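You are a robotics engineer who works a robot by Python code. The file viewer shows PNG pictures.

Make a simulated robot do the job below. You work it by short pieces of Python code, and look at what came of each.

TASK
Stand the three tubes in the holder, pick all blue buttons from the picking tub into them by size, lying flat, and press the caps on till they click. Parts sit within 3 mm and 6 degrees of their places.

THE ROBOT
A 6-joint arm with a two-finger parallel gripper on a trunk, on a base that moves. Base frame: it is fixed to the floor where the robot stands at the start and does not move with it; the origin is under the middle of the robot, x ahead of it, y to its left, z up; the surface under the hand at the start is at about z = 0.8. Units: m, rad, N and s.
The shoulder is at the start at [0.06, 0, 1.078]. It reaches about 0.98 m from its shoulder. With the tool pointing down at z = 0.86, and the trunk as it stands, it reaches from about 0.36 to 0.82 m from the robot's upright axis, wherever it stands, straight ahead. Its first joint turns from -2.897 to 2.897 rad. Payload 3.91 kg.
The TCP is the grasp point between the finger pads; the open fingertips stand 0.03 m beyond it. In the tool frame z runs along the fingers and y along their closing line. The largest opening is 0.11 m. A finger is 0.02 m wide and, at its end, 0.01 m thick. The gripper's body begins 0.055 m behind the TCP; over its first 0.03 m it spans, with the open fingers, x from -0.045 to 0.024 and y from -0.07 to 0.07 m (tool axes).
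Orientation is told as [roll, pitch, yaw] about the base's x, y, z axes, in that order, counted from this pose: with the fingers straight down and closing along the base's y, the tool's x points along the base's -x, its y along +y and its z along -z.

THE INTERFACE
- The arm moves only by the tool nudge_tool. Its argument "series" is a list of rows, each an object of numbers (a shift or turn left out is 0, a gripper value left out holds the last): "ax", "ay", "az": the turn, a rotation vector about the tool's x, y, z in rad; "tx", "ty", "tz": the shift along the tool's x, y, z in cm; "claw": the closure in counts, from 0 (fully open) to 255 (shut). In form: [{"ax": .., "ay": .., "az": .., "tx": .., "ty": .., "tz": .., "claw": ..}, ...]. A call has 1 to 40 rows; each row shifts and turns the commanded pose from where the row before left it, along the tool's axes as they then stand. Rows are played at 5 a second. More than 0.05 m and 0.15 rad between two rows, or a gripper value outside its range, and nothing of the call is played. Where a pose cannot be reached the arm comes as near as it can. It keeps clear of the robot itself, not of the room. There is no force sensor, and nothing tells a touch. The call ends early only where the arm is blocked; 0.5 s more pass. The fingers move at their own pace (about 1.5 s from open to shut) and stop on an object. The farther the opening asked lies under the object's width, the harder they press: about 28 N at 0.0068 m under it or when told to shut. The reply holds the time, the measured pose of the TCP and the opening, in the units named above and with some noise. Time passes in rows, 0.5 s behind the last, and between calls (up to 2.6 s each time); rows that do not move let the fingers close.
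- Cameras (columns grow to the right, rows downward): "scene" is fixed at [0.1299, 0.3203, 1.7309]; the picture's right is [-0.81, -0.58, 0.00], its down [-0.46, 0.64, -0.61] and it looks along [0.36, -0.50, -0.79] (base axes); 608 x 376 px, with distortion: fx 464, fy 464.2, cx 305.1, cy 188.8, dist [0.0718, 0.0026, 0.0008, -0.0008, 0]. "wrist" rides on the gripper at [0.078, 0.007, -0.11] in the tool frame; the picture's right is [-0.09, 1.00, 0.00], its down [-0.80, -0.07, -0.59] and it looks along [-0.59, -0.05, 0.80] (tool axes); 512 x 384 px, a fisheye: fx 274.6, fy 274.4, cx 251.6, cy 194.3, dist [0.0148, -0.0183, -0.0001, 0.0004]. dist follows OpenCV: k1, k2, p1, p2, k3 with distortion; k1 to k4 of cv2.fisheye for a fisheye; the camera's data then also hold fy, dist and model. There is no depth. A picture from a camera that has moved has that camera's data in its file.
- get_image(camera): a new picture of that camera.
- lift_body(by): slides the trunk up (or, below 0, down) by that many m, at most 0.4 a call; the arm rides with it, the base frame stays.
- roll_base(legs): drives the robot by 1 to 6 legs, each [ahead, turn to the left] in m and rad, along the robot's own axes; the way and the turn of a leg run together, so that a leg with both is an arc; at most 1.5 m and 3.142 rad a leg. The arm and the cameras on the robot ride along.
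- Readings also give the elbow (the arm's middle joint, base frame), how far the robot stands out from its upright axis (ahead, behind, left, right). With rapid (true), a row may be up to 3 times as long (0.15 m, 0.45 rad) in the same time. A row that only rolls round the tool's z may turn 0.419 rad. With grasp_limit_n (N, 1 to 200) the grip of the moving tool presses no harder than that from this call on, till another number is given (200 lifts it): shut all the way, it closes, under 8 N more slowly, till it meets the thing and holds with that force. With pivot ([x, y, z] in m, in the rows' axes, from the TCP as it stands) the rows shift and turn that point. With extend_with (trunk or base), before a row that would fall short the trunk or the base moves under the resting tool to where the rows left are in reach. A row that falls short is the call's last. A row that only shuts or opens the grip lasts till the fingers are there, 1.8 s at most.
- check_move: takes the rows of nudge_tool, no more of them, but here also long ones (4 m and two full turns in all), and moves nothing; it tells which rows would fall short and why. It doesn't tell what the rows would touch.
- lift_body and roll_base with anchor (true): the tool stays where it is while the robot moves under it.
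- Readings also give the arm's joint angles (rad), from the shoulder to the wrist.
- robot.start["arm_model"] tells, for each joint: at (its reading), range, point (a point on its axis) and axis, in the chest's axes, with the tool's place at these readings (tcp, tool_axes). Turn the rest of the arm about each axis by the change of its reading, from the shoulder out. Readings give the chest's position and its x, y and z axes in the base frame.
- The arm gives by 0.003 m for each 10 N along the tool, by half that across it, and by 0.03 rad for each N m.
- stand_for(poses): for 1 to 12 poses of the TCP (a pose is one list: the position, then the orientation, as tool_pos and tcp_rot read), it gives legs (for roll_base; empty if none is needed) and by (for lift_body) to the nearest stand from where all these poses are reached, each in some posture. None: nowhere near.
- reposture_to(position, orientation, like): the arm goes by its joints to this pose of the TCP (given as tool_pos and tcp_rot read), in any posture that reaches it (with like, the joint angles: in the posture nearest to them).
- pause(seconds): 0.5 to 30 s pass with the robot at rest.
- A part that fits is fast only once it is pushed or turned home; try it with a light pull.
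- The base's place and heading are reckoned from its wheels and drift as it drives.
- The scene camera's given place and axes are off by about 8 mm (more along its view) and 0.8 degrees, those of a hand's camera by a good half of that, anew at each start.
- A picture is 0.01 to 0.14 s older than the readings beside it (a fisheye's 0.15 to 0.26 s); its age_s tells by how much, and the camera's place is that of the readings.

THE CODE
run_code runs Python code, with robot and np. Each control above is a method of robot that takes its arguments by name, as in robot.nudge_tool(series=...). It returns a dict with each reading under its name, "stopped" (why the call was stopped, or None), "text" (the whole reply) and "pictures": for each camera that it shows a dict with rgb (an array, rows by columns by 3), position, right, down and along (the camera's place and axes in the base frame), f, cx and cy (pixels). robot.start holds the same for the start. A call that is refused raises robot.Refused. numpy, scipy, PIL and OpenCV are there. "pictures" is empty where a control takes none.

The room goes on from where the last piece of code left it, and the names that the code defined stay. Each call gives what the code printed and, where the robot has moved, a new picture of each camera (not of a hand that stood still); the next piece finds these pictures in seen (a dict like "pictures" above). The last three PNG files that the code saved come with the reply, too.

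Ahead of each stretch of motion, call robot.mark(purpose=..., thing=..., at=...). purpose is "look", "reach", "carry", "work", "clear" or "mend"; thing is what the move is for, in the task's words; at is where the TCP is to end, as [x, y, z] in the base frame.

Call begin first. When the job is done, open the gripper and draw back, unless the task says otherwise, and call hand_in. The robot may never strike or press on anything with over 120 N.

Request:
begin()

```text
The code runs in /workdir/runs/start0.
time_s: 0.0
tool_pos: [0.0332, -0.4387, 1.1868]
tcp_rot: [0.0, 0.0, -0.001]
finger_gap: 0.1099
joint angles: [1.632, 0.094, 0.0, 1.792, 0.0, 1.255, -1.632]
elbow: [0.0547, -0.0719, 1.4718]
trunk travel left (down, up): [-0.503, 0.107]
robot x, y, heading: [0.0007, -0.0021, 0.003]
stands out: [0.26, 0.26, 0.263, 0.508]
chest position: [0.0001, 0.0006, 1.0786]
chest axes: [[1.0, 0.0001, 0.0001], [-0.0001, 1.0, 0.0], [-0.0001, 0.0, 1.0]]
at 0 s; pictures: scene, wrist
```

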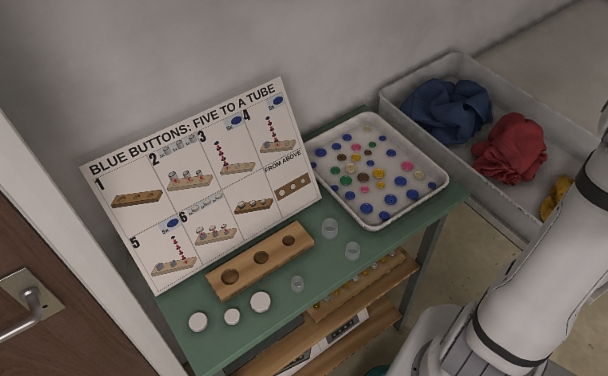

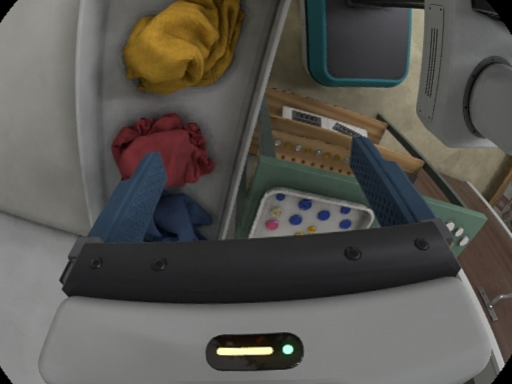

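```python
import cv2, json
from PIL import Image
s=robot.start
print(s.keys())
print(s['text'])
for k,p in s['pictures'].items():
    print(k,{a:b for a,b in p.items() if a!='rgb'})
print(s['arm_model'])
sc=s['pictures']['scene']['rgb']
Image.fromarray(sc).crop((70,60,340,310)).resize((1350,1250),Image.LANCZOS).save('a.png')
Image.fromarray(sc).crop((280,95,470,245)).resize((1330,1050),Image.LANCZOS).save('b.png')
Image.fromarray(sc).crop((160,195,400,355)).resize((1440,960),Image.LANCZOS).save('c.png')
```

```text
dict_keys(['stopped', 'text', 'time_s', 'tool_pos', 'tcp_rot', 'finger_gap', 'joint angles', 'elbow', 'trunk travel left (down, up)', 'robot x, y, heading', 'stands out', 'chest position', 'chest axes', 'pictures', 'arm_model'])
time_s: 0.0
tool_pos: [0.0332, -0.4387, 1.1868]
tcp_rot: [0.0, 0.0, -0.001]
finger_gap: 0.1099
joint angles: [1.632, 0.094, 0.0, 1.792, 0.0, 1.255, -1.632]
elbow: [0.0547, -0.0719, 1.4718]
trunk travel left (down, up): [-0.503, 0.107]
robot x, y, heading: [0.0007, -0.0021, 0.003]
stands out: [0.26, 0.26, 0.263, 0.508]
chest position: [0.0001, 0.0006, 1.0786]
chest axes: [[1.0, 0.0001, 0.0001], [-0.0001, 1.0, 0.0], [-0.0001, 0.0, 1.0]]
scene {'position': array([0.1299, 0.3203, 1.7309]), 'right': array([-0.8115, -0.5844,  0.    ]), 'down': array([-0.4625,  0.6423, -0.6112]), 'along': array([ 0.3572, -0.496 , -0.7915]), 'f': 464.0, 'cx': 305.1, 'cy': 188.8, 'fy': 464.2, 'dist': array([ 0.0718,  0.0026,  0.0008, -0.0008,  0.    ]), 'model': 'radial', 'age_s': 0.094}
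wrist {'position': array([-0.0436, -0.4319,  1.2983]), 'right': array([ 0.0885,  0.996 , -0.    ]), 'down': array([ 0.8014, -0.0712,  0.5939]), 'along': array([ 0.5916, -0.0526, -0.8045]), 'f': 274.6, 'cx': 251.6, 'cy': 194.3, 'fy': 274.4, 'dist': array([ 0.0148, -0.0183, -0.0001,  0.0004]), 'model': 'fisheye', 'age_s': 0.202}
{'at': [1.63258, 0.09495, 0.0, 1.79228, -0.00017, 1.25454, -1.63258], 'range': [[-2.86234, 2.86234], [-1.46608, 2.05949], [0.0, 0.0], [0.03491, 2.56563], [-2.86234, 2.86234], [-2.00713, 2.00713], [-3.00197, 3.00197]], 'point': [[0.0601, 0.0, -0.1598], [0.0601, 0.0, 0.0002], [0.0594, -0.0113, 0.1196], [0.0554, -0.0753, 0.3948], [0.0477, -0.1994, 0.3939], [0.033, -0.438, 0.3156], [0.033, -0.438, 0.2456]], 'axis': [[-0.0001, 0.0, -1.0], [0.9981, -0.0618, -0.0001], [0.0, 0.0, 0.0], [0.9981, -0.0618, -0.0001], [-0.0587, -0.9485, -0.3112], [0.9981, -0.0618, -0.0001], [-0.0001, 0.0001, -1.0]], 'slides': [False, False, False, False, False, False, False], 'tcp': [0.0329, -0.438, 0.1106], 'tool_axes': [[-1.0, -0.0001, 0.0001], [-0.0001, 1.0, 0.0001], [-0.0001, 0.0001, -1.0]]}
at 0 s; pictures: a.png, b.png, c.png
```

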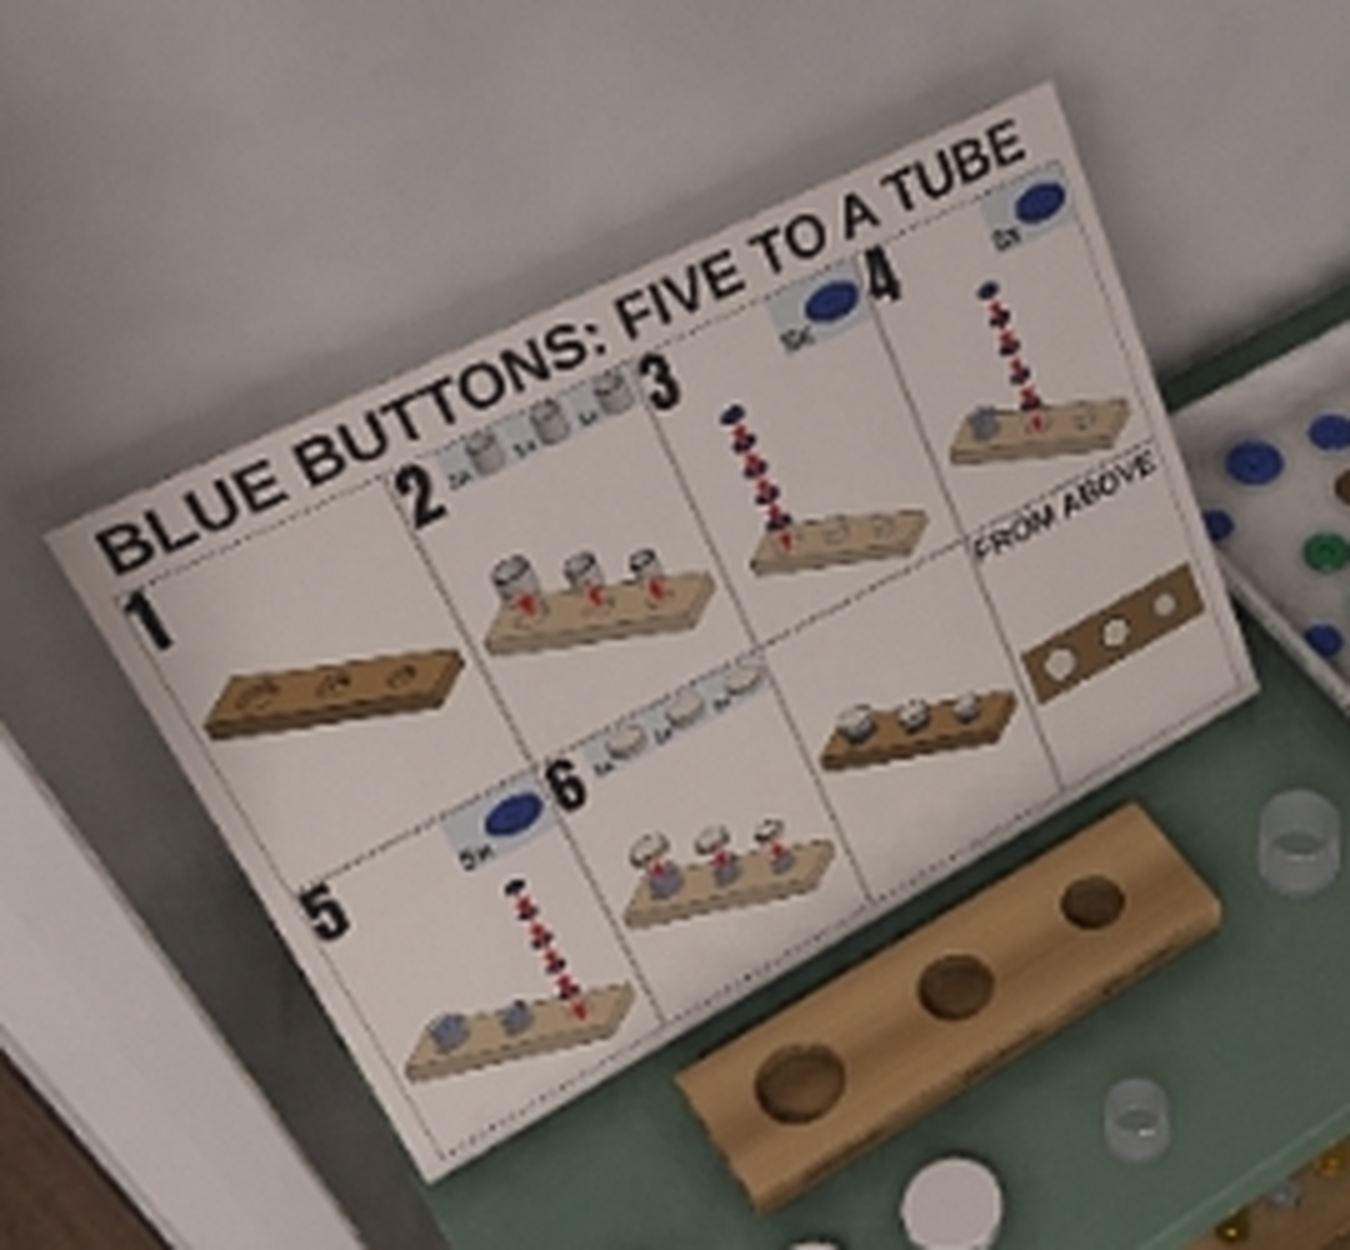

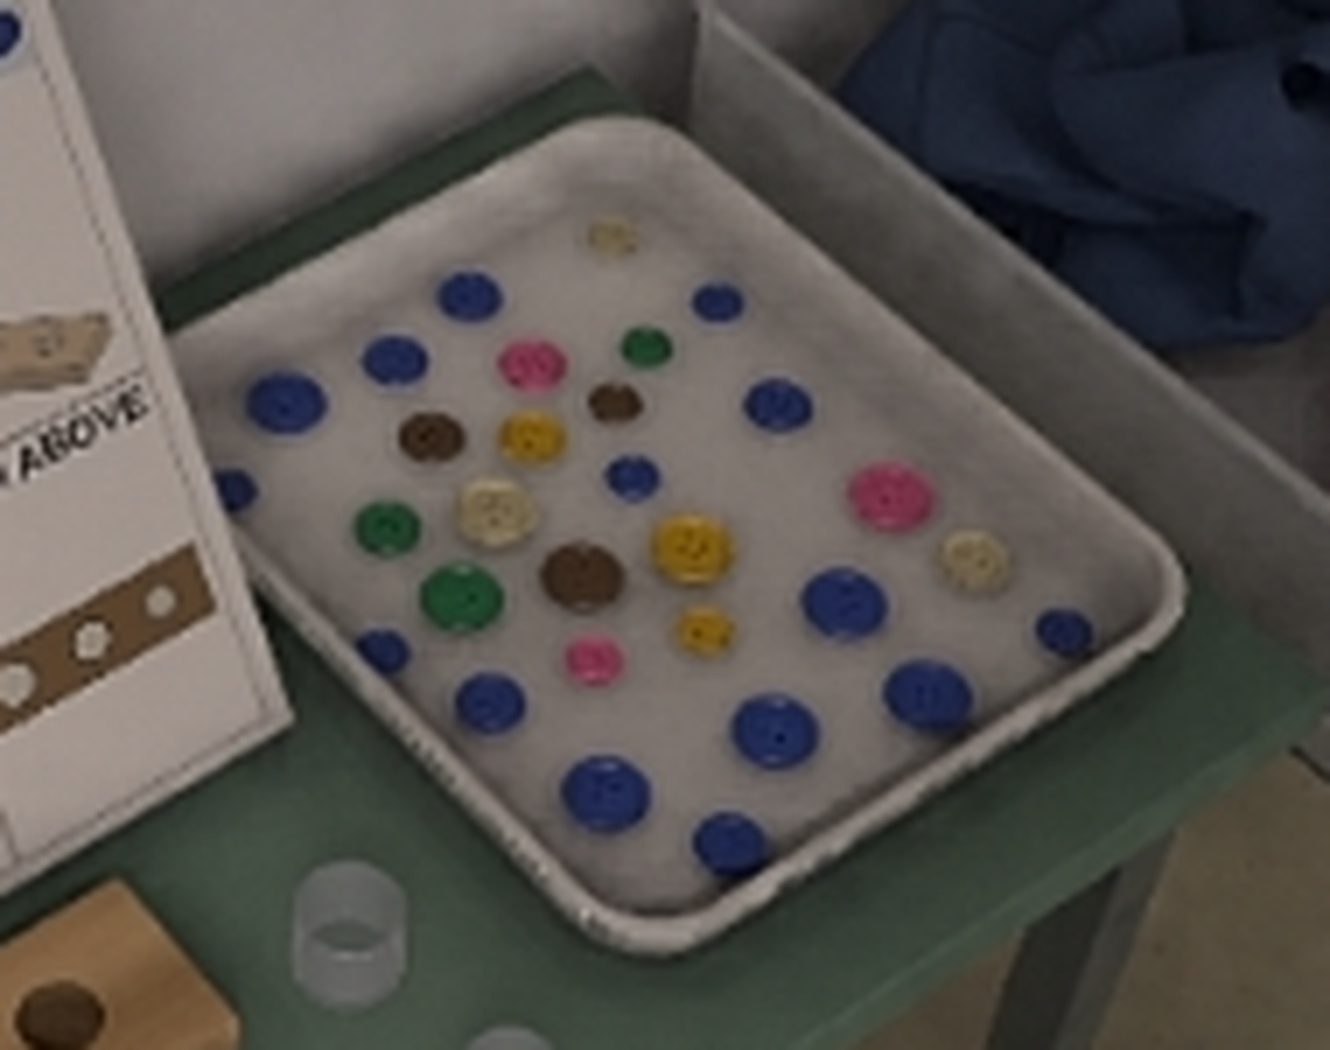

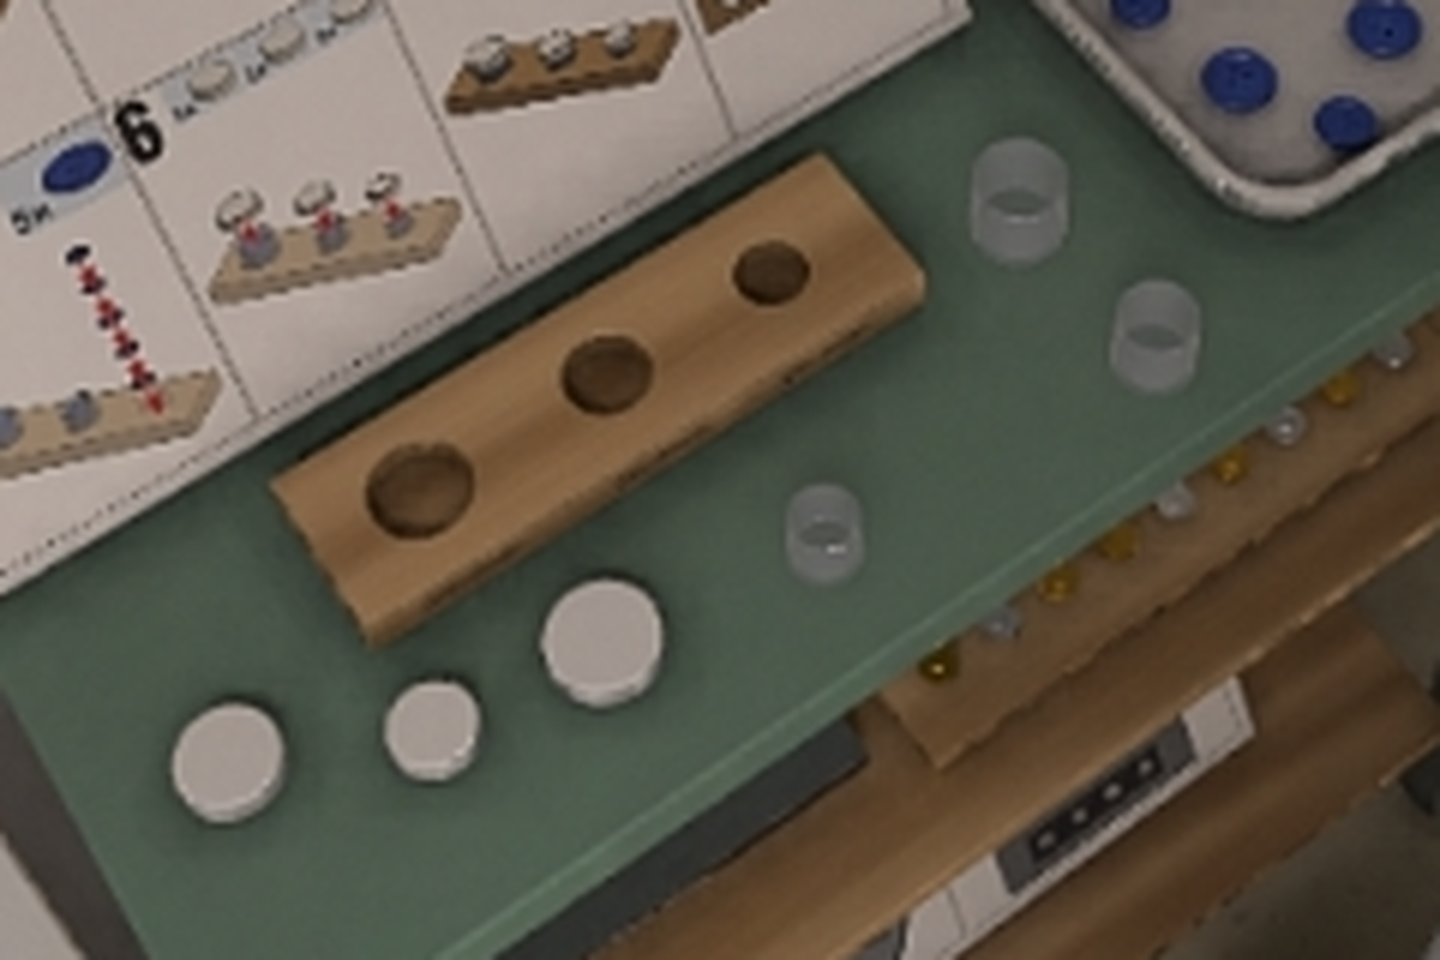

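```python
from scipy.spatial.transform import Rotation as Rot
from scipy.optimize import least_squares
def grab(cam,n=6):
    ims=[];p=None;ps=[]
    for i in range(n):
        r=robot.get_image(camera=cam); p=dict(r['pictures'][cam]); ims.append(p['rgb'].astype(np.float32)); ps.append(r)
    p['rgb']=np.mean(ims,0)
    p['rs']=ps
    return p
def camR(p): return np.array([p['right'],p['down'],p['along']]).T
def und(p,uv):
    uv=np.asarray(uv,float).reshape(-1,1,2)
    K=np.array([[p['f'],0,p['cx']],[0,p['fy'],p['cy']],[0,0,1]])
    if p['model']=='fisheye': n=cv2.fisheye.undistortPoints(uv,K,np.array(p['dist'],float))
    else: n=cv2.undistortPoints(uv,K,np.array(p['dist'],float))
    n=n.reshape(-1,2)
    return np.c_[n,np.ones(len(n))]
def ray(p,uv):
    d=und(p,uv)@camR(p).T
    return d/np.linalg.norm(d,axis=1)[:,None]
def onz(p,uv,z):
    d=ray(p,uv); o=np.array(p['position'])
    return o+d*((z-o[2])/d[:,2])[:,None]
def proj(p,X):
    X=np.asarray(X,float).reshape(-1,3)
    c=(X-p['position'])@camR(p)
    if p['model']=='fisheye':
        r=np.hypot(c[:,0],c[:,1]); th=np.arctan2(r,c[:,2]); k=p['dist']
        td=th*(1+k[0]*th**2+k[1]*th**4+k[2]*th**6+k[3]*th**8)
        x=c[:,0]/np.maximum(r,1e-12)*td; y=c[:,1]/np.maximum(r,1e-12)*td
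    else:
        x0=c[:,0]/c[:,2]; y0=c[:,1]/c[:,2]; k1,k2,p1,p2,k3=p['dist']; r2=x0*x0+y0*y0
        f=1+k1*r2+k2*r2**2+k3*r2**3
        x=x0*f+2*p1*x0*y0+p2*(r2+2*x0*x0); y=y0*f+p1*(r2+2*y0*y0)+2*p2*x0*y0
    return np.c_[p['f']*x+p['cx'],p['fy']*y+p['cy']]
def tri(obs):
    A=np.zeros((3,3));b=np.zeros(3)
    for p,uv in obs:
        d=ray(p,uv)[0];M=np.eye(3)-np.outer(d,d);A+=M;b+=M@p['position']
    X=np.linalg.solve(A,b)
    return X,[np.round(proj(p,X)[0]-uv,1) for p,uv in obs]
def crop(p,box,sc,name,gain=1.0,pts=None):
    im=np.clip((p['rgb'] if isinstance(p,dict) else p)*gain,0,255).astype(np.uint8)
    x0,y0,x1,y1=box
    im=cv2.resize(im[y0:y1,x0:x1],None,fx=sc,fy=sc,interpolation=cv2.INTER_CUBIC)
    if pts is not None:
        for u,v in pts:
            cv2.circle(im,(int(round((u-x0+.5)*sc-.5)),int(round((v-y0+.5)*sc-.5))),1,(255,0,0),-1)
    Image.fromarray(im).save(name)
S0=grab('scene',10); W0=grab('wrist',10)
print([ (r.get('time_s'),r.get('tool_pos')) for r in W0['rs']][:3]); print(W0['rs'][0]['text'])
crop(S0,(0,0,608,376),2.5,'a.png',1.3)
crop(W0,(0,0,512,384),3,'b.png',1.2)
crop(W0,(240,170,500,260),6,'c.png',1.2)
```

```text
[(None, None), (None, None), (None, None)]
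taken
at 0 s; pictures: a.png, b.png, c.png
```

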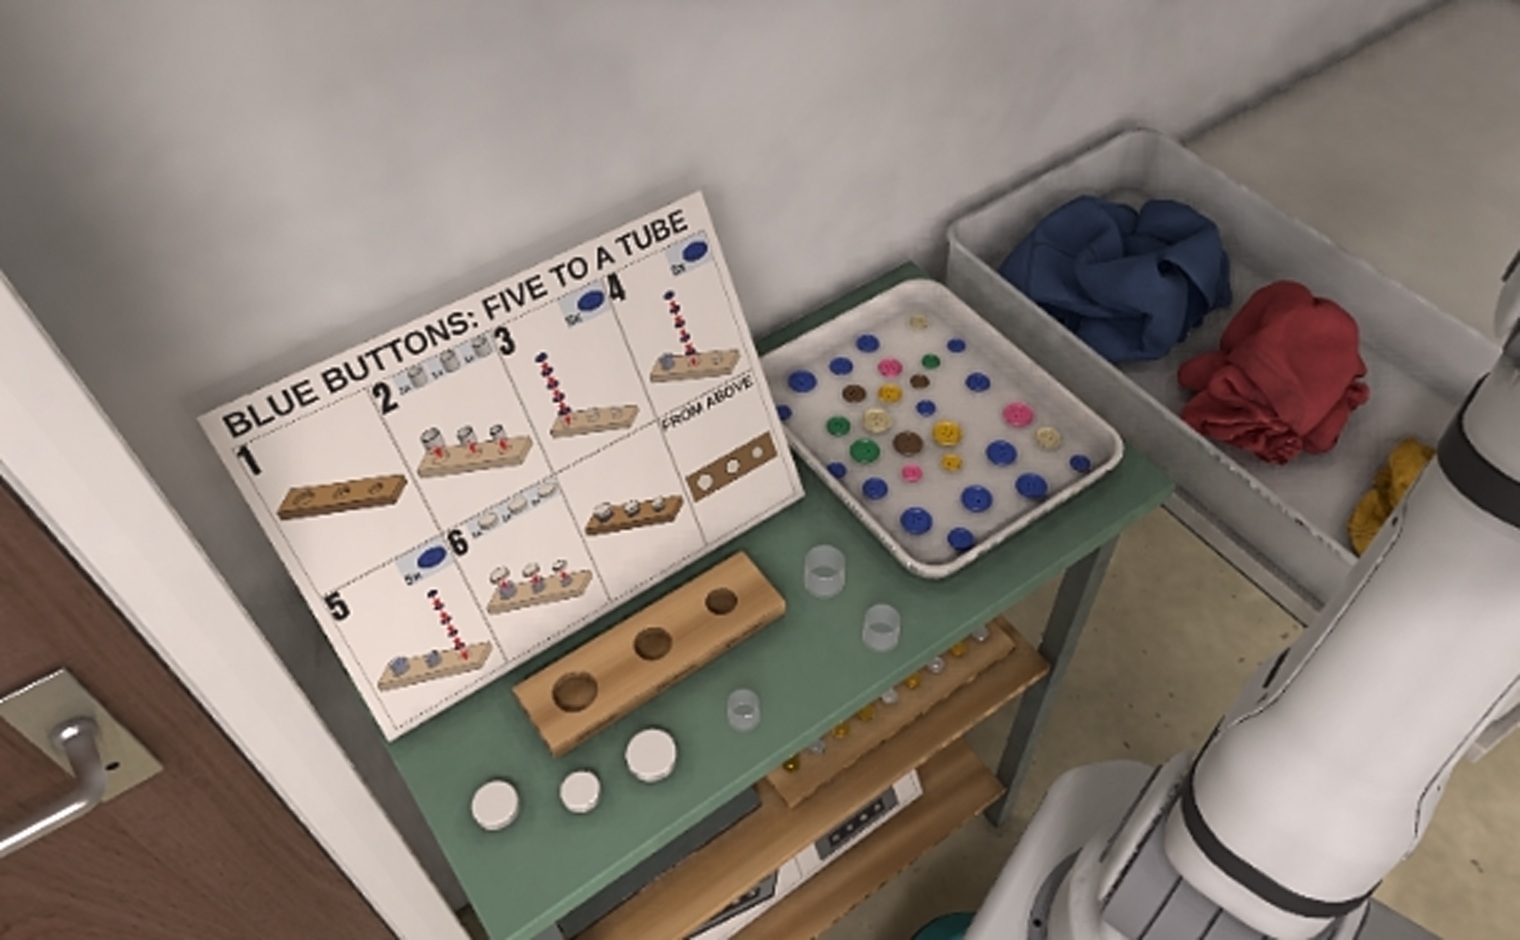

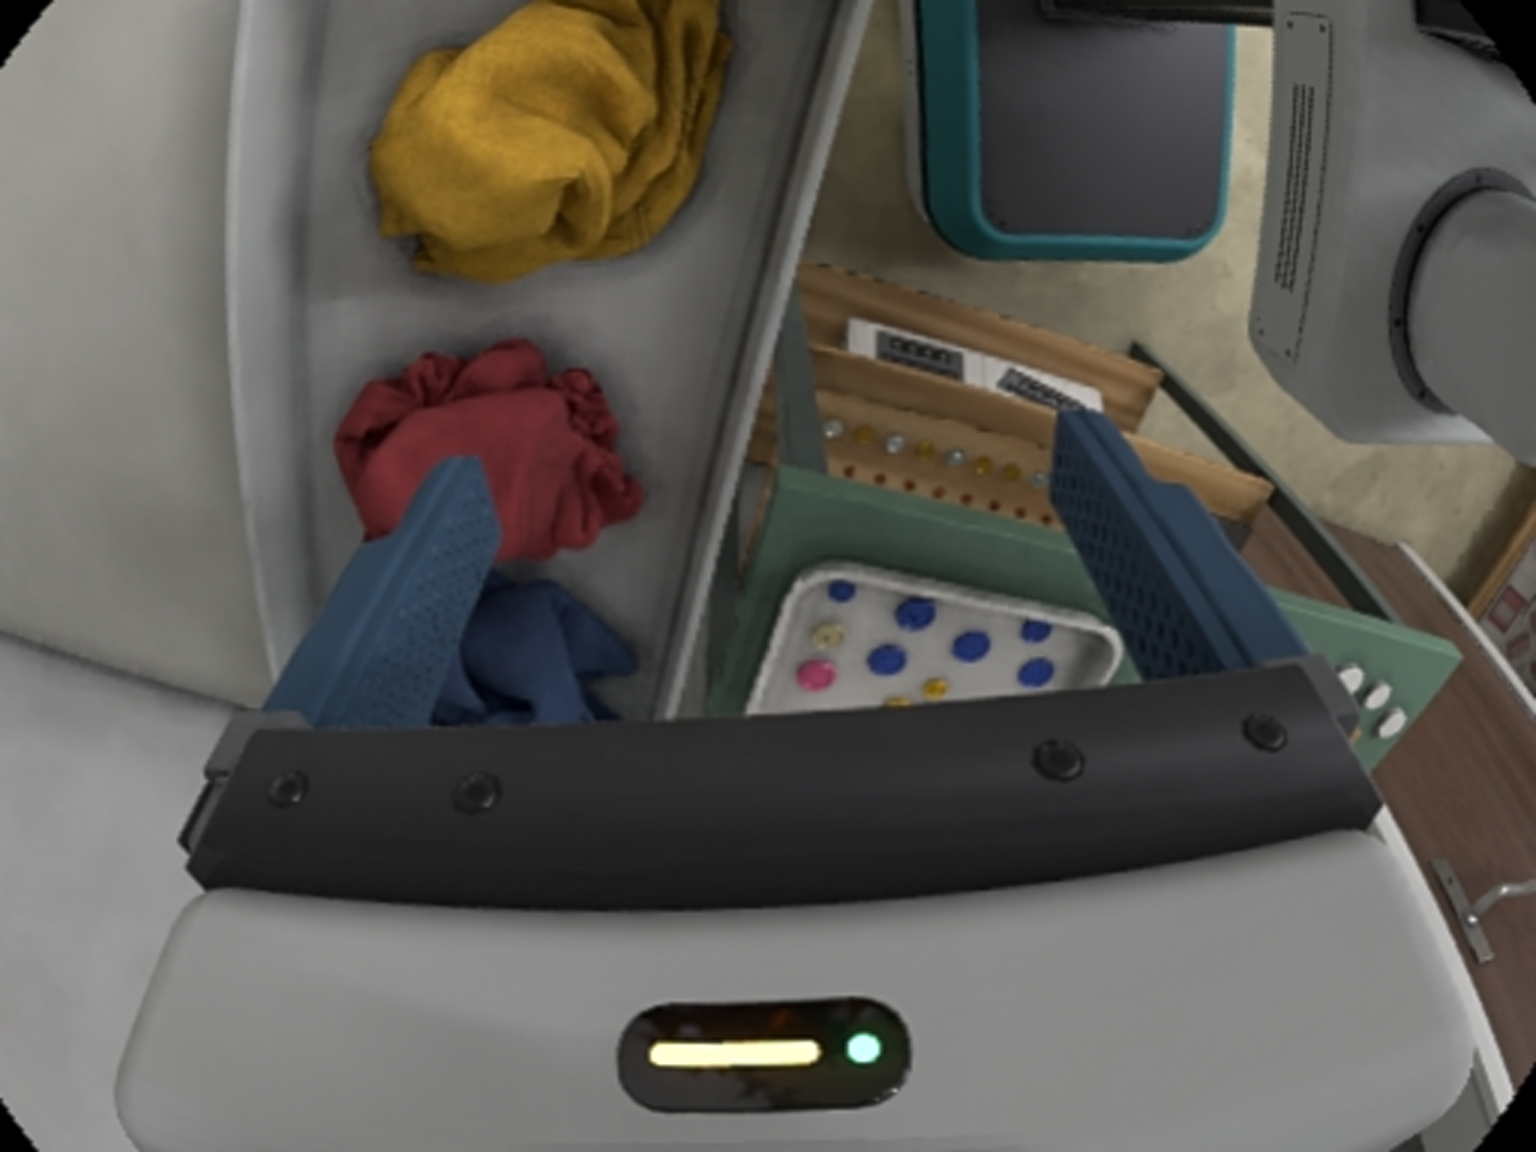

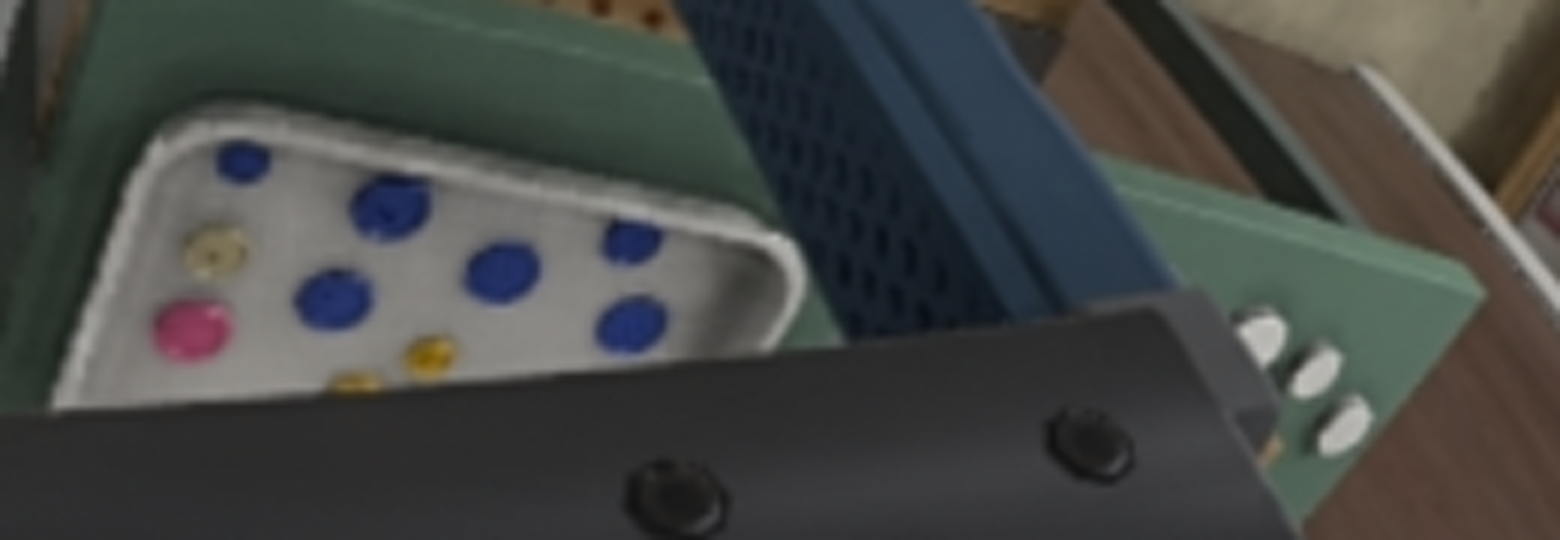

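```python
def cp(u,v,x0,y0,sc): return np.array([x0+(u+.5)/sc-.5,y0+(v+.5)/sc-.5])
pairs={'pink':((892,497),(192,330)),'cream':((974,562),(215,252)),'bs':((1064,632),(243,162)),'bl1':((928,695),(390,208)),'bl2':((845,603),(334,299)),'bl3':((775,731),(502,272)),'bl4':((606,794),(632,324)),'y':((704,631),(431,356))}
for k,(a,b) in pairs.items():
    print(k,tri([(S0,cp(*a,280,95,7)),(W0,cp(*b,240,170,6))]))
for k,(a,b) in {'capM':((228,760),(1345,427)),'capS':((431,728),(1316,372))}.items():
    print(k,tri([(S0,cp(*a,160,195,6)),(W0,cp(*b,240,170,6))]))
np.set_printoptions(precision=4,suppress=True,linewidth=160)
for k,(a,z) in {'holeL':((420,490),.82),'holeM':((607,374),.82),'holeS':((771,272),.82),'tL':((1020,228),.8),'tM':((1154,356),.8),'tS':((824,549),.8),'cL':((602,638),.81),'cM':((228,760),.81),'cS':((431,728),.81)}.items():
    print(k,onz(S0,cp(*a,160,195,6),z))
for k,a in {'tab1':(1176,485),'tab2':(912,262),'sheetBL':(390,742),'sheetBR':(803,495),'tabfront':(510,935)}.items(): print(k,onz(S0,cp(*a,0,0,2.5),.8))
```

```text
pink (array([ 0.35973244, -0.42497287,  0.86557836]), [array([0.1, 0.3]), array([-0.1,  0.3])])
cream (array([ 0.32328843, -0.41536258,  0.86583571]), [array([0. , 0.1]), array([-0.1,  0.2])])
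bs (array([ 0.28458795, -0.40478145,  0.86678731]), [array([0. , 0.1]), array([-0.1,  0.1])])
bl1 (array([ 0.30914462, -0.35503088,  0.86609295]), [array([0. , 0.1]), array([-0.1,  0.1])])
bl2 (array([ 0.35015055, -0.37390823,  0.86519405]), [array([0.1, 0.3]), array([-0.2,  0.3])])
bl3 (array([ 0.34314401, -0.31314474,  0.8650537 ]), [array([0. , 0.1]), array([-0.1,  0.1])])
bl4 (array([ 0.37566224, -0.25976412,  0.86360626]), [array([-0., -0.]), array([-0.,  0.])])
y (array([ 0.38345548, -0.33674745,  0.86374407]), [array([0.1, 0.2]), array([-0.1,  0.2])])
capM (array([0.50354681, 0.1565329 , 0.86188656]), [array([-0.3, -0.9]), array([ 0.2, -0.5])])
capS (array([0.4573623 , 0.11133734, 0.86236817]), [array([-0.3, -0.8]), array([ 0.2, -0.5])])
holeL [[0.534  0.0378 0.82  ]]
holeM [[ 0.5092 -0.0378  0.82  ]]
holeS [[ 0.4864 -0.1082  0.82  ]]
tL [[ 0.4268 -0.1909  0.8   ]]
tM [[ 0.3536 -0.1732  0.8   ]]
tS [[ 0.4083 -0.0358  0.8   ]]
cL [[0.4486 0.0404 0.81  ]]
cM [[0.5241 0.1477 0.81  ]]
cS [[0.4755 0.0996 0.81  ]]
tab1 [[ 0.2071 -0.4912  0.8   ]]
tab2 [[ 0.5912 -0.619   0.8   ]]
sheetBL [[0.6389 0.1575 0.8   ]]
sheetBR [[ 0.5016 -0.2633  0.8   ]]
tabfront [[0.4462 0.2133 0.8   ]]
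at 0 s; pictures: none, as the robot has not moved
```

```python
ZT=0.85
for k,(a,z) in {'holeL':((420,490),.02),'holeM':((607,374),.02),'holeS':((771,272),.02),'tL':((1020,228),0),'tLtop':((1020,174),.03),'tM':((1154,356),.0),'tS':((824,549),0),'cL':((602,638),.012),'cM':((228,760),.012),'cS':((431,728),.012),'h1':((272,485),.02),'h2':((822,153),.02),'h3':((925,275),.02),'h4':((368,632),.02)}.items():
    print(k,onz(S0,cp(*a,160,195,6),ZT+z))
for k,a in {'tab1':(1176,485),'tab2':(912,262),'sheetBL':(390,742),'sheetBR':(803,495),'tabfront':(510,935)}.items(): print(k,onz(S0,cp(*a,0,0,2.5),ZT))
# rectified top view
def ortho(p,x0,x1,y0,y1,z,res,gain=1.2):
    xs=np.arange(x1,x0,-res); ys=np.arange(y1,y0,-res)
    X,Y=np.meshgrid(xs,ys,indexing='ij')
    uv=proj(p,np.c_[X.ravel(),Y.ravel(),np.full(X.size,z)]).astype(np.float32)
    im=cv2.remap(np.asarray(p['rgb'],np.float32),uv[:,0].reshape(X.shape),uv[:,1].reshape(X.shape),cv2.INTER_CUBIC)
    return np.clip(im*gain,0,255).astype(np.uint8)
def grid(im,x0,x1,y0,y1,res,st=0.05):
    im=im.copy()
    for x in np.arange(np.ceil(x0/st)*st,x1,st):
        r=int((x1-x)/res); cv2.line(im,(0,r),(12,r),(255,255,0),1); cv2.putText(im,'%.2f'%x,(14,r+4),0,0.45,(255,255,0),1)
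        for y in np.arange(np.ceil(y0/st)*st,y1,st):
            cv2.circle(im,(int((y1-y)/res),r),1,(255,255,0),-1)
    for y in np.arange(np.ceil(y0/st)*st,y1,st):
        c=int((y1-y)/res); cv2.putText(im,'%.2f'%y,(c-18,14),0,0.45,(255,255,0),1)
    return im
B=(0.15,0.75,-0.62,0.28)
Image.fromarray(grid(ortho(S0,*B,0.862,0.0006),*B,0.0006)).save('a.png')
# board pose: rectangle with bottom on table
cor=[cp(*a,70,60,5) for a in [(430,1185),(1260,688),(1052,80),(45,535)]]
BL=onz(S0,cor[0],ZT)[0];BR=onz(S0,cor[1],ZT)[0]
e=(BR-BL)/np.linalg.norm(BR-BL); n=np.cross([0,0,1],e)
def f(q):
    up=np.cos(q[0])*np.array([0,0,1])+np.sin(q[0])*n
    return (proj(S0,[BR+q[1]*up,BL+q[1]*up])-cor[2:]).ravel()
r=least_squares(f,[0.3,0.3]);up=np.cos(r.x[0])*np.array([0,0,1])+np.sin(r.x[0])*n
print(r.x,r.fun,BL,BR,BL+r.x[1]*up,BR+r.x[1]*up,np.degrees(np.arctan2(n[1],n[0])))
```

```text
holeL [[0.5118 0.0533 0.87  ]]
holeM [[ 0.4884 -0.0181  0.87  ]]
holeS [[ 0.4668 -0.0847  0.87  ]]
tL [[ 0.4109 -0.1635  0.85  ]]
tLtop [[ 0.4142 -0.1662  0.88  ]]
tM [[ 0.3416 -0.1467  0.85  ]]
tS [[ 0.3933 -0.0167  0.85  ]]
cL [[0.4306 0.0562 0.862 ]]
cM [[0.5018 0.1574 0.862 ]]
cS [[0.456  0.1121 0.862 ]]
h1 [[0.5538 0.0809 0.87  ]]
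h2 [[ 0.4824 -0.1367  0.87  ]]
h3 [[ 0.4211 -0.116   0.87  ]]
h4 [[0.4915 0.1014 0.87  ]]
tab1 [[ 0.203  -0.4476  0.85  ]]
tab2 [[ 0.5664 -0.5685  0.85  ]]
sheetBL [[0.6115 0.1662 0.85  ]]
sheetBR [[ 0.4816 -0.232   0.85  ]]
tabfront [[0.4292 0.2191 0.85  ]]
[0.5416 0.2997] [-0.0048 -0.0152  0.1808 -0.0936] [0.6115 0.1665 0.85  ] [ 0.4811 -0.2342  0.85  ] [0.7584 0.1186 1.1068] [ 0.628  -0.282   1.1068] -18.030880000543696
at 0 s; pictures: a.png
```

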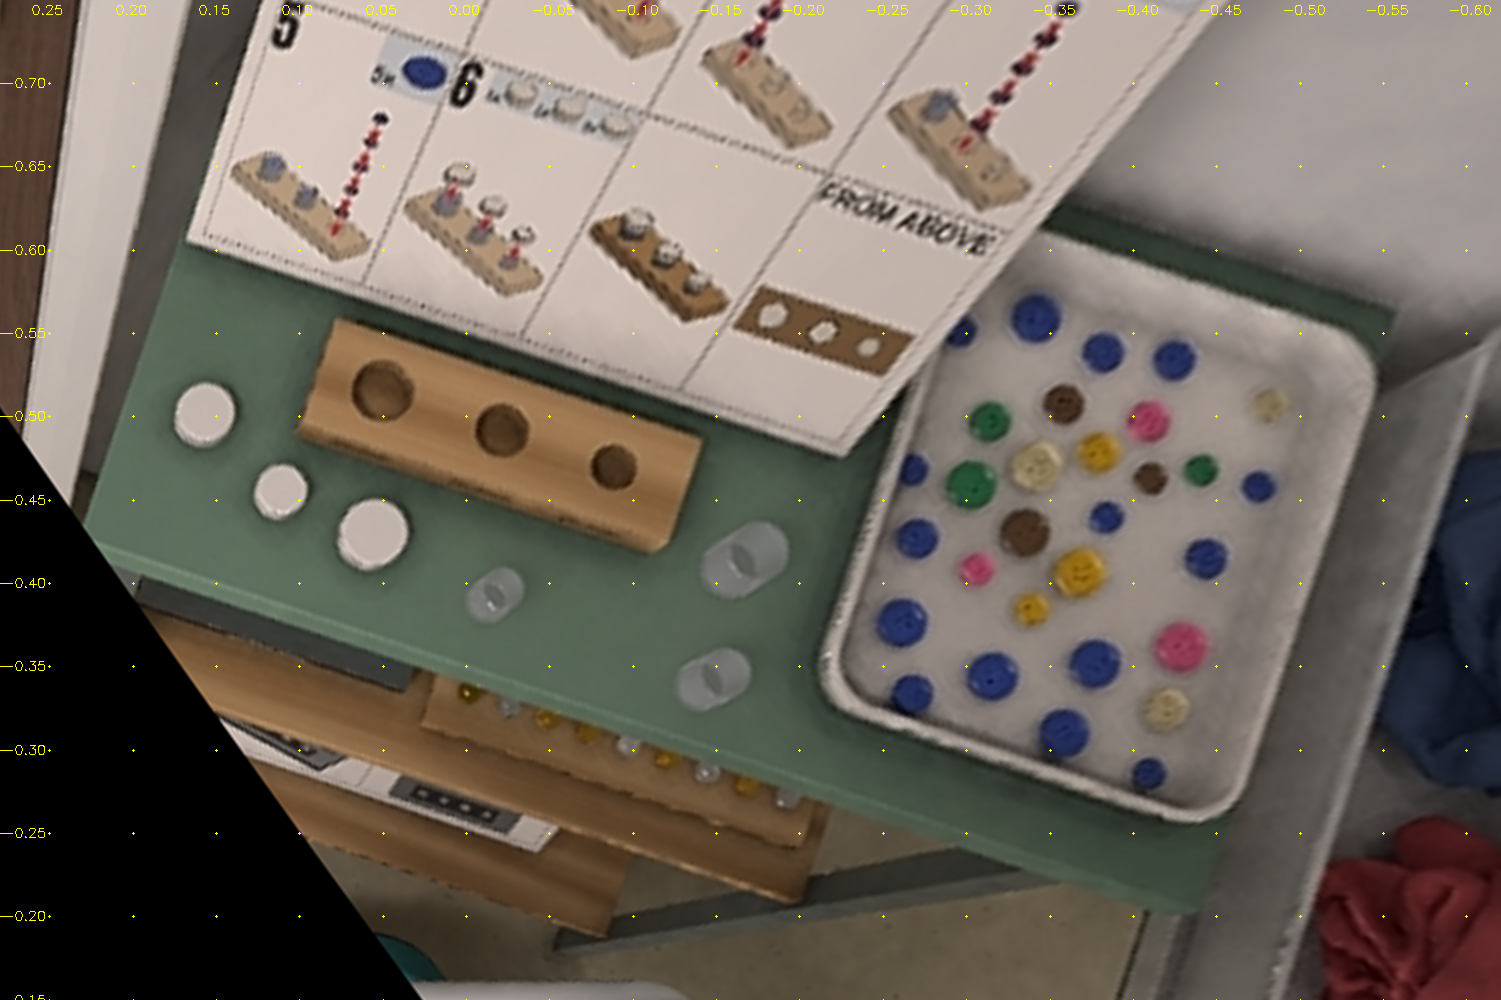

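```python
from scipy.interpolate import CubicSpline, PchipInterpolator
print(np.array([r['pictures']['wrist']['position'] for r in W0['rs']]).std(0), np.array([r['pictures']['wrist']['along'] for r in W0['rs']]).std(0))
print(W0['rs'][0].keys())
R0=np.diag([-1.,1,-1])
def RM(rpy): return Rot.from_euler('xyz',rpy).as_matrix()@R0
def RPY(R): return Rot.from_matrix(R@R0.T).as_euler('xyz')
D=np.radians
CMD={'p':np.array(robot.start['tool_pos'],float),'R':RM([0,0,0]),'claw':0}
def mkrows(poses,p=None,R=None):
    p=CMD['p'].copy() if p is None else p; R=CMD['R'].copy() if R is None else R; rows=[]
    for q,Q,c in poses:
        t=R.T@(q-p)*100; a=Rot.from_matrix(R.T@Q).as_rotvec()
        row=dict(tx=float(t[0]),ty=float(t[1]),tz=float(t[2]),ax=float(a[0]),ay=float(a[1]),az=float(a[2]))
        if c is not None: row['claw']=float(c)
        rows.append(row); p=np.array(q,float); R=Q
    return rows
for name,pp,yaw in [('tL',(0.411,-0.164,0.89),-18),('tM',(0.342,-0.147,0.89),-18),('tS',(0.393,-0.017,0.89),-18),('hL',(0.512,0.053,0.9),-18),('b',(0.285,-0.405,0.885),-18),('b2',(0.558,-0.34,0.885),-100),('b3',(0.333,-0.268,0.885),45),('cM',(0.502,0.157,0.885),-18),('way',(0.28,-0.34,1.08),-10)]:
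    r=robot.check_move(series=mkrows([(np.array([0.3,-0.33,1.1]),RM([0,0,0]),None),(np.array(pp),RM([0,0,D(yaw)]),None)]))
    print(name,r['text'])
```

```text
[0. 0. 0.] [0. 0. 0.]
dict_keys(['stopped', 'text', 'taken', 'pictures'])
tL every row is in reach
tM every row is in reach
tS every row is in reach
hL every row is in reach
b every row is in reach
b2 every row is in reach
b3 every row is in reach
cM every row is in reach
way every row is in reach
at 0 s; pictures: scene, wrist
```

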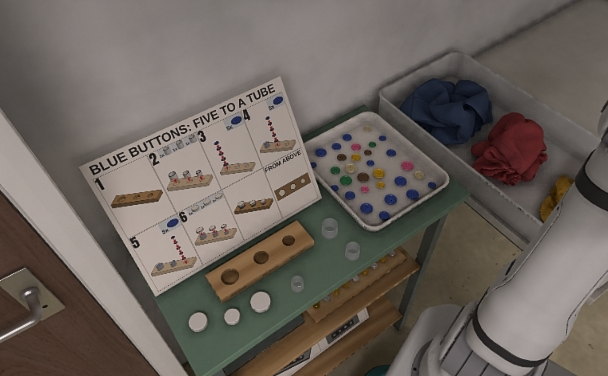

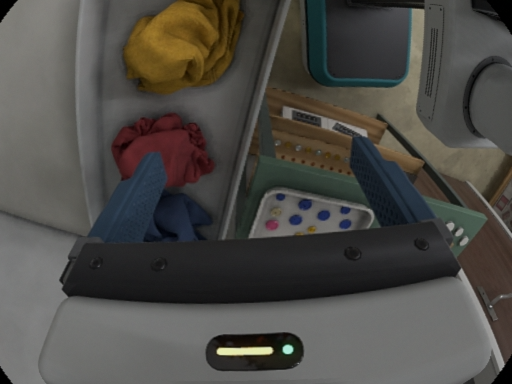

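```python
from scipy.spatial.transform import Slerp
LOG=[]; VIEWS=[]
def plan(wps,claw=None,vmax=0.042,wmax=0.13,vend=None,claw_at=(0,1),ease=True):
    # wps: list of (pos, R or yaw_deg); rounded polyline with eased speed
    P=[CMD['p']]+[np.array(w[0],float) for w in wps]
    Rs=[CMD['R']]+[(RM([0,0,D(w[1])]) if np.isscalar(w[1]) else w[1]) for w in wps]
    L=[max(np.linalg.norm(P[i+1]-P[i])/vmax,Rot.from_matrix(Rs[i].T@Rs[i+1]).magnitude()/wmax,1e-3) for i in range(len(wps))]
    s=np.r_[0,np.cumsum(L)]
    fp=PchipInterpolator(s,np.array(P)) if len(P)>2 else (lambda u:P[0]+(P[1]-P[0])*u/s[-1])
    sl=Slerp(s,Rot.from_matrix(np.array(Rs)))
    n=max(1,int(np.ceil(s[-1]+(1.0 if ease and s[-1]>1 else 0))))
    while True:
        w=np.ones(n)
        if ease and n>=3: w[0]=0.55; w[-1]=0.4
        if ease and n>=7: w[-1]=0.3; w[-2]=0.7
        u=np.cumsum(w)/w.sum()*s[-1]; u[-1]=s[-1]
        poses=[]
        for i,ui in enumerate(u):
            c=None
            if claw is not None:
                fr=np.clip((ui/s[-1]-claw_at[0])/max(1e-6,claw_at[1]-claw_at[0]),0,1)
                c=claw if (ui/s[-1]>=claw_at[0]) else None
            poses.append((np.array(fp(ui)),sl(ui).as_matrix(),c))
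        rows=mkrows(poses)
        if all(np.linalg.norm([r['tx'],r['ty'],r['tz']])<=4.95 and np.linalg.norm([r['ax'],r['ay'],r['az']])<=0.149 for r in rows): return poses
        n+=1
def play(poses,**kw):
    rows=mkrows(poses)
    r=robot.nudge_tool(series=rows,**kw)
    CMD['p']=np.array(poses[-1][0],float); CMD['R']=poses[-1][1]
    for q in poses:
        if q[2] is not None: CMD['claw']=q[2]
    r['cmd_p']=CMD['p'].copy(); r['cmd_R']=CMD['R'].copy()
    LOG.append({k:v for k,v in r.items() if k!='pictures'})
    print('t=%.1f n=%d pos'%(r['time_s'],len(rows)),np.array(r['tool_pos']),'err mm',np.round((np.array(r['tool_pos'])-CMD['p'])*1000,1),'rot',r['tcp_rot'],'gap',r['finger_gap'],'chest z',r['chest position'][2],'STOP' if r['stopped'] else '',r['stopped'] or '')
    return r
def go(wps,claw=None,**kw):
    k2={k:kw.pop(k) for k in ['grasp_limit_n'] if k in kw}
    return play(plan(wps,claw,**kw),**k2)
def look(name,n=5):
    p=grab('wrist',n); p['name']=name; p['cmd_p']=CMD['p'].copy(); p['cmd_R']=CMD['R'].copy(); p['read']=LOG[-1] if LOG else None
    VIEWS.append(p); return p
def cnt(gap): return 255*(1-gap/0.11)
W0['name']='W0';W0['cmd_p']=CMD['p'].copy();W0['cmd_R']=CMD['R'].copy()
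robot.mark(purpose='reach',thing='large tube',at=[0.411,-0.164,0.895])
r=go([((0.19,-0.41,1.14),-6),((0.345,-0.335,1.05),-12)])
print(r['text']); print(r['pictures'].keys())
W1=look('W1')
print({k:W1[k] for k in ['position','right','down','along','age_s']})
crop(W1,(0,0,512,260),3,'a.png',1.2)
```

```text
t=2.5 n=10 pos [ 0.3449 -0.3316  1.0523] err mm [-0.1  3.4  2.3] rot [-0.003, 0.005, -0.207] gap 0.1099 chest z 1.0786  
time_s: 2.5
tool_pos: [0.3449, -0.3316, 1.0523]
tcp_rot: [-0.003, 0.005, -0.207]
finger_gap: 0.1099
joint angles: [0.86, 0.225, 0.0, 2.021, -0.005, 0.897, -0.649]
elbow: [0.145, -0.0951, 1.46]
joints allow a turn about the tool's z of: [3.665, -2.269]
trunk travel left (down, up): [-0.503, 0.107]
robot x, y, heading: [0.0007, -0.0021, 0.003]
stands out: [0.404, 0.26, 0.263, 0.403]
chest position: [0.0002, 0.0005, 1.0786]
chest axes: [[1.0, 0.0, 0.0], [0.0, 1.0, 0.0001], [0.0, -0.0001, 1.0]]
dict_keys([])
{'position': array([ 0.2709, -0.3102,  1.1622]), 'right': array([ 0.2918,  0.9565, -0.0021]), 'down': array([ 0.7728, -0.2345,  0.5897]), 'along': array([ 0.5636, -0.1737, -0.8076]), 'age_s': 0.208}
at 2 s; pictures: scene, wrist, a.png
```

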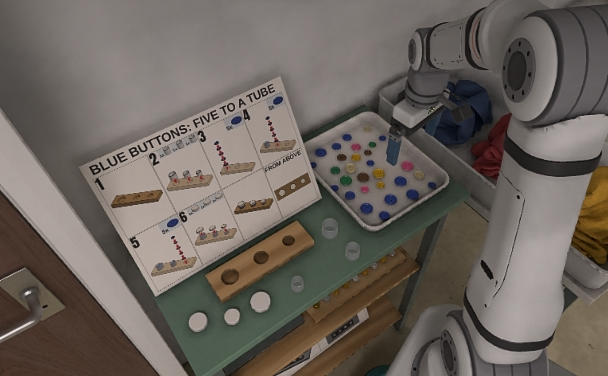

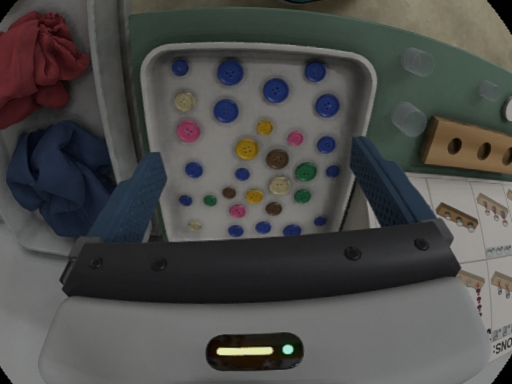

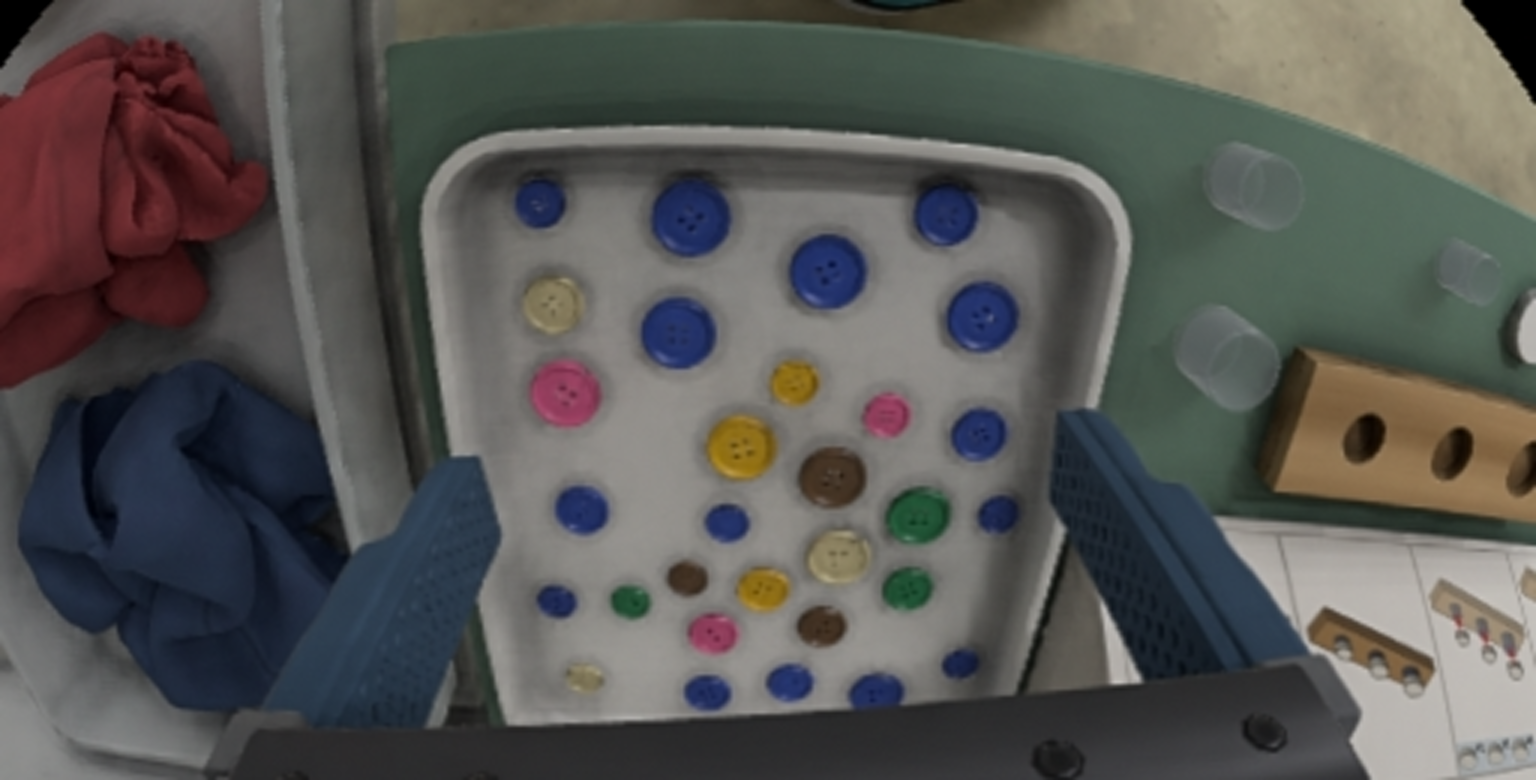

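```python
for r in W1['rs']: print(r['pictures']['wrist']['position'],r['pictures']['wrist']['along'],r['pictures']['wrist']['right'])
print('seen',seen['wrist']['position'],seen['wrist']['along'])
W1b=grab('wrist',6)
for r in W1b['rs']: print(r['pictures']['wrist']['position'],r['pictures']['wrist']['along'],r['pictures']['wrist']['right'])
print(repr(W1b['position'].tolist()))
AM=robot.start['arm_model']
def fk(q,chest=(0,0,1.0786)):
    T=np.eye(4)
    for i in range(7):
        a=np.array(AM['axis'][i],float)
        if np.linalg.norm(a)<0.5: continue
        a/=np.linalg.norm(a); Rr=Rot.from_rotvec(a*(q[i]-AM['at'][i])).as_matrix(); pt=np.array(AM['point'][i])
        M=np.eye(4);M[:3,:3]=Rr;M[:3,3]=pt-Rr@pt; T=T@M
    return T[:3,:3]@np.array(AM['tcp'])+T[:3,3]+chest, T[:3,:3]@np.array(AM['tool_axes']).T
for r,W in [(robot.start,W0),(LOG[-1],W1),(LOG[-1],W1b)]:
    p,R=fk(r['joint angles'],r['chest position']); print('fk',p,RPY(R),r['tool_pos'],r['tcp_rot'])
    R=RM(r['tcp_rot']); print(R.T@(W['position']-r['tool_pos'])); print((R.T@camR(W)).T)
print(np.abs(W1b['rgb']-W1['rgb']).mean())
```

```text
[ 0.2709 -0.3102  1.1622] [ 0.5636 -0.1737 -0.8076] [ 0.2918  0.9565 -0.0021]
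[ 0.2709 -0.3102  1.1622] [ 0.5636 -0.1737 -0.8076] [ 0.2918  0.9565 -0.0021]
[ 0.2709 -0.3102  1.1622] [ 0.5636 -0.1737 -0.8076] [ 0.2918  0.9565 -0.0021]
[ 0.2709 -0.3102  1.1622] [ 0.5636 -0.1737 -0.8076] [ 0.2918  0.9565 -0.0021]
[ 0.2709 -0.3102  1.1622] [ 0.5636 -0.1737 -0.8076] [ 0.2918  0.9565 -0.0021]
seen [ 0.2709 -0.3102  1.1622] [ 0.5636 -0.1737 -0.8076]
[ 0.2709 -0.3102  1.1622] [ 0.5636 -0.1737 -0.8076] [ 0.2918  0.9565 -0.0021]
[ 0.2709 -0.3102  1.1622] [ 0.5636 -0.1737 -0.8076] [ 0.2918  0.9565 -0.0021]
[ 0.2709 -0.3102  1.1622] [ 0.5636 -0.1737 -0.8076] [ 0.2918  0.9565 -0.0021]
[ 0.2709 -0.3102  1.1622] [ 0.5636 -0.1737 -0.8076] [ 0.2918  0.9565 -0.0021]
[ 0.2709 -0.3102  1.1622] [ 0.5636 -0.1737 -0.8076] [ 0.2918  0.9565 -0.0021]
[ 0.2709 -0.3102  1.1622] [ 0.5636 -0.1737 -0.8076] [ 0.2918  0.9565 -0.0021]
[0.2709, -0.3102, 1.1622]
fk [ 0.0333 -0.4373  1.1897] [-0.0007 -0.      0.    ] [0.0332, -0.4387, 1.1868] [0.0, 0.0, -0.001]
[ 0.0768  0.0067 -0.1115]
[[-0.0875  0.9961  0.    ]
 [-0.8015 -0.0704 -0.5939]
 [-0.5917 -0.052   0.8045]]
fk [ 0.3455 -0.3321  1.0535] [-0.0022  0.0034 -0.2079] [0.3449, -0.3316, 1.0523] [-0.003, 0.005, -0.207]
[ 0.0774  0.0054 -0.1095]
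[[-0.089   0.9961 -0.0013]
 [-0.8015 -0.0724 -0.5935]
 [-0.5913 -0.0517  0.8048]]
fk [ 0.3455 -0.3321  1.0535] [-0.0022  0.0034 -0.2079] [0.3449, -0.3316, 1.0523] [-0.003, 0.005, -0.207]
[ 0.0774  0.0054 -0.1095]
[[-0.089   0.9961 -0.0013]
 [-0.8015 -0.0724 -0.5935]
 [-0.5913 -0.0517  0.8048]]
1.3568804
at 2 s; pictures: none, as the robot has not moved
```

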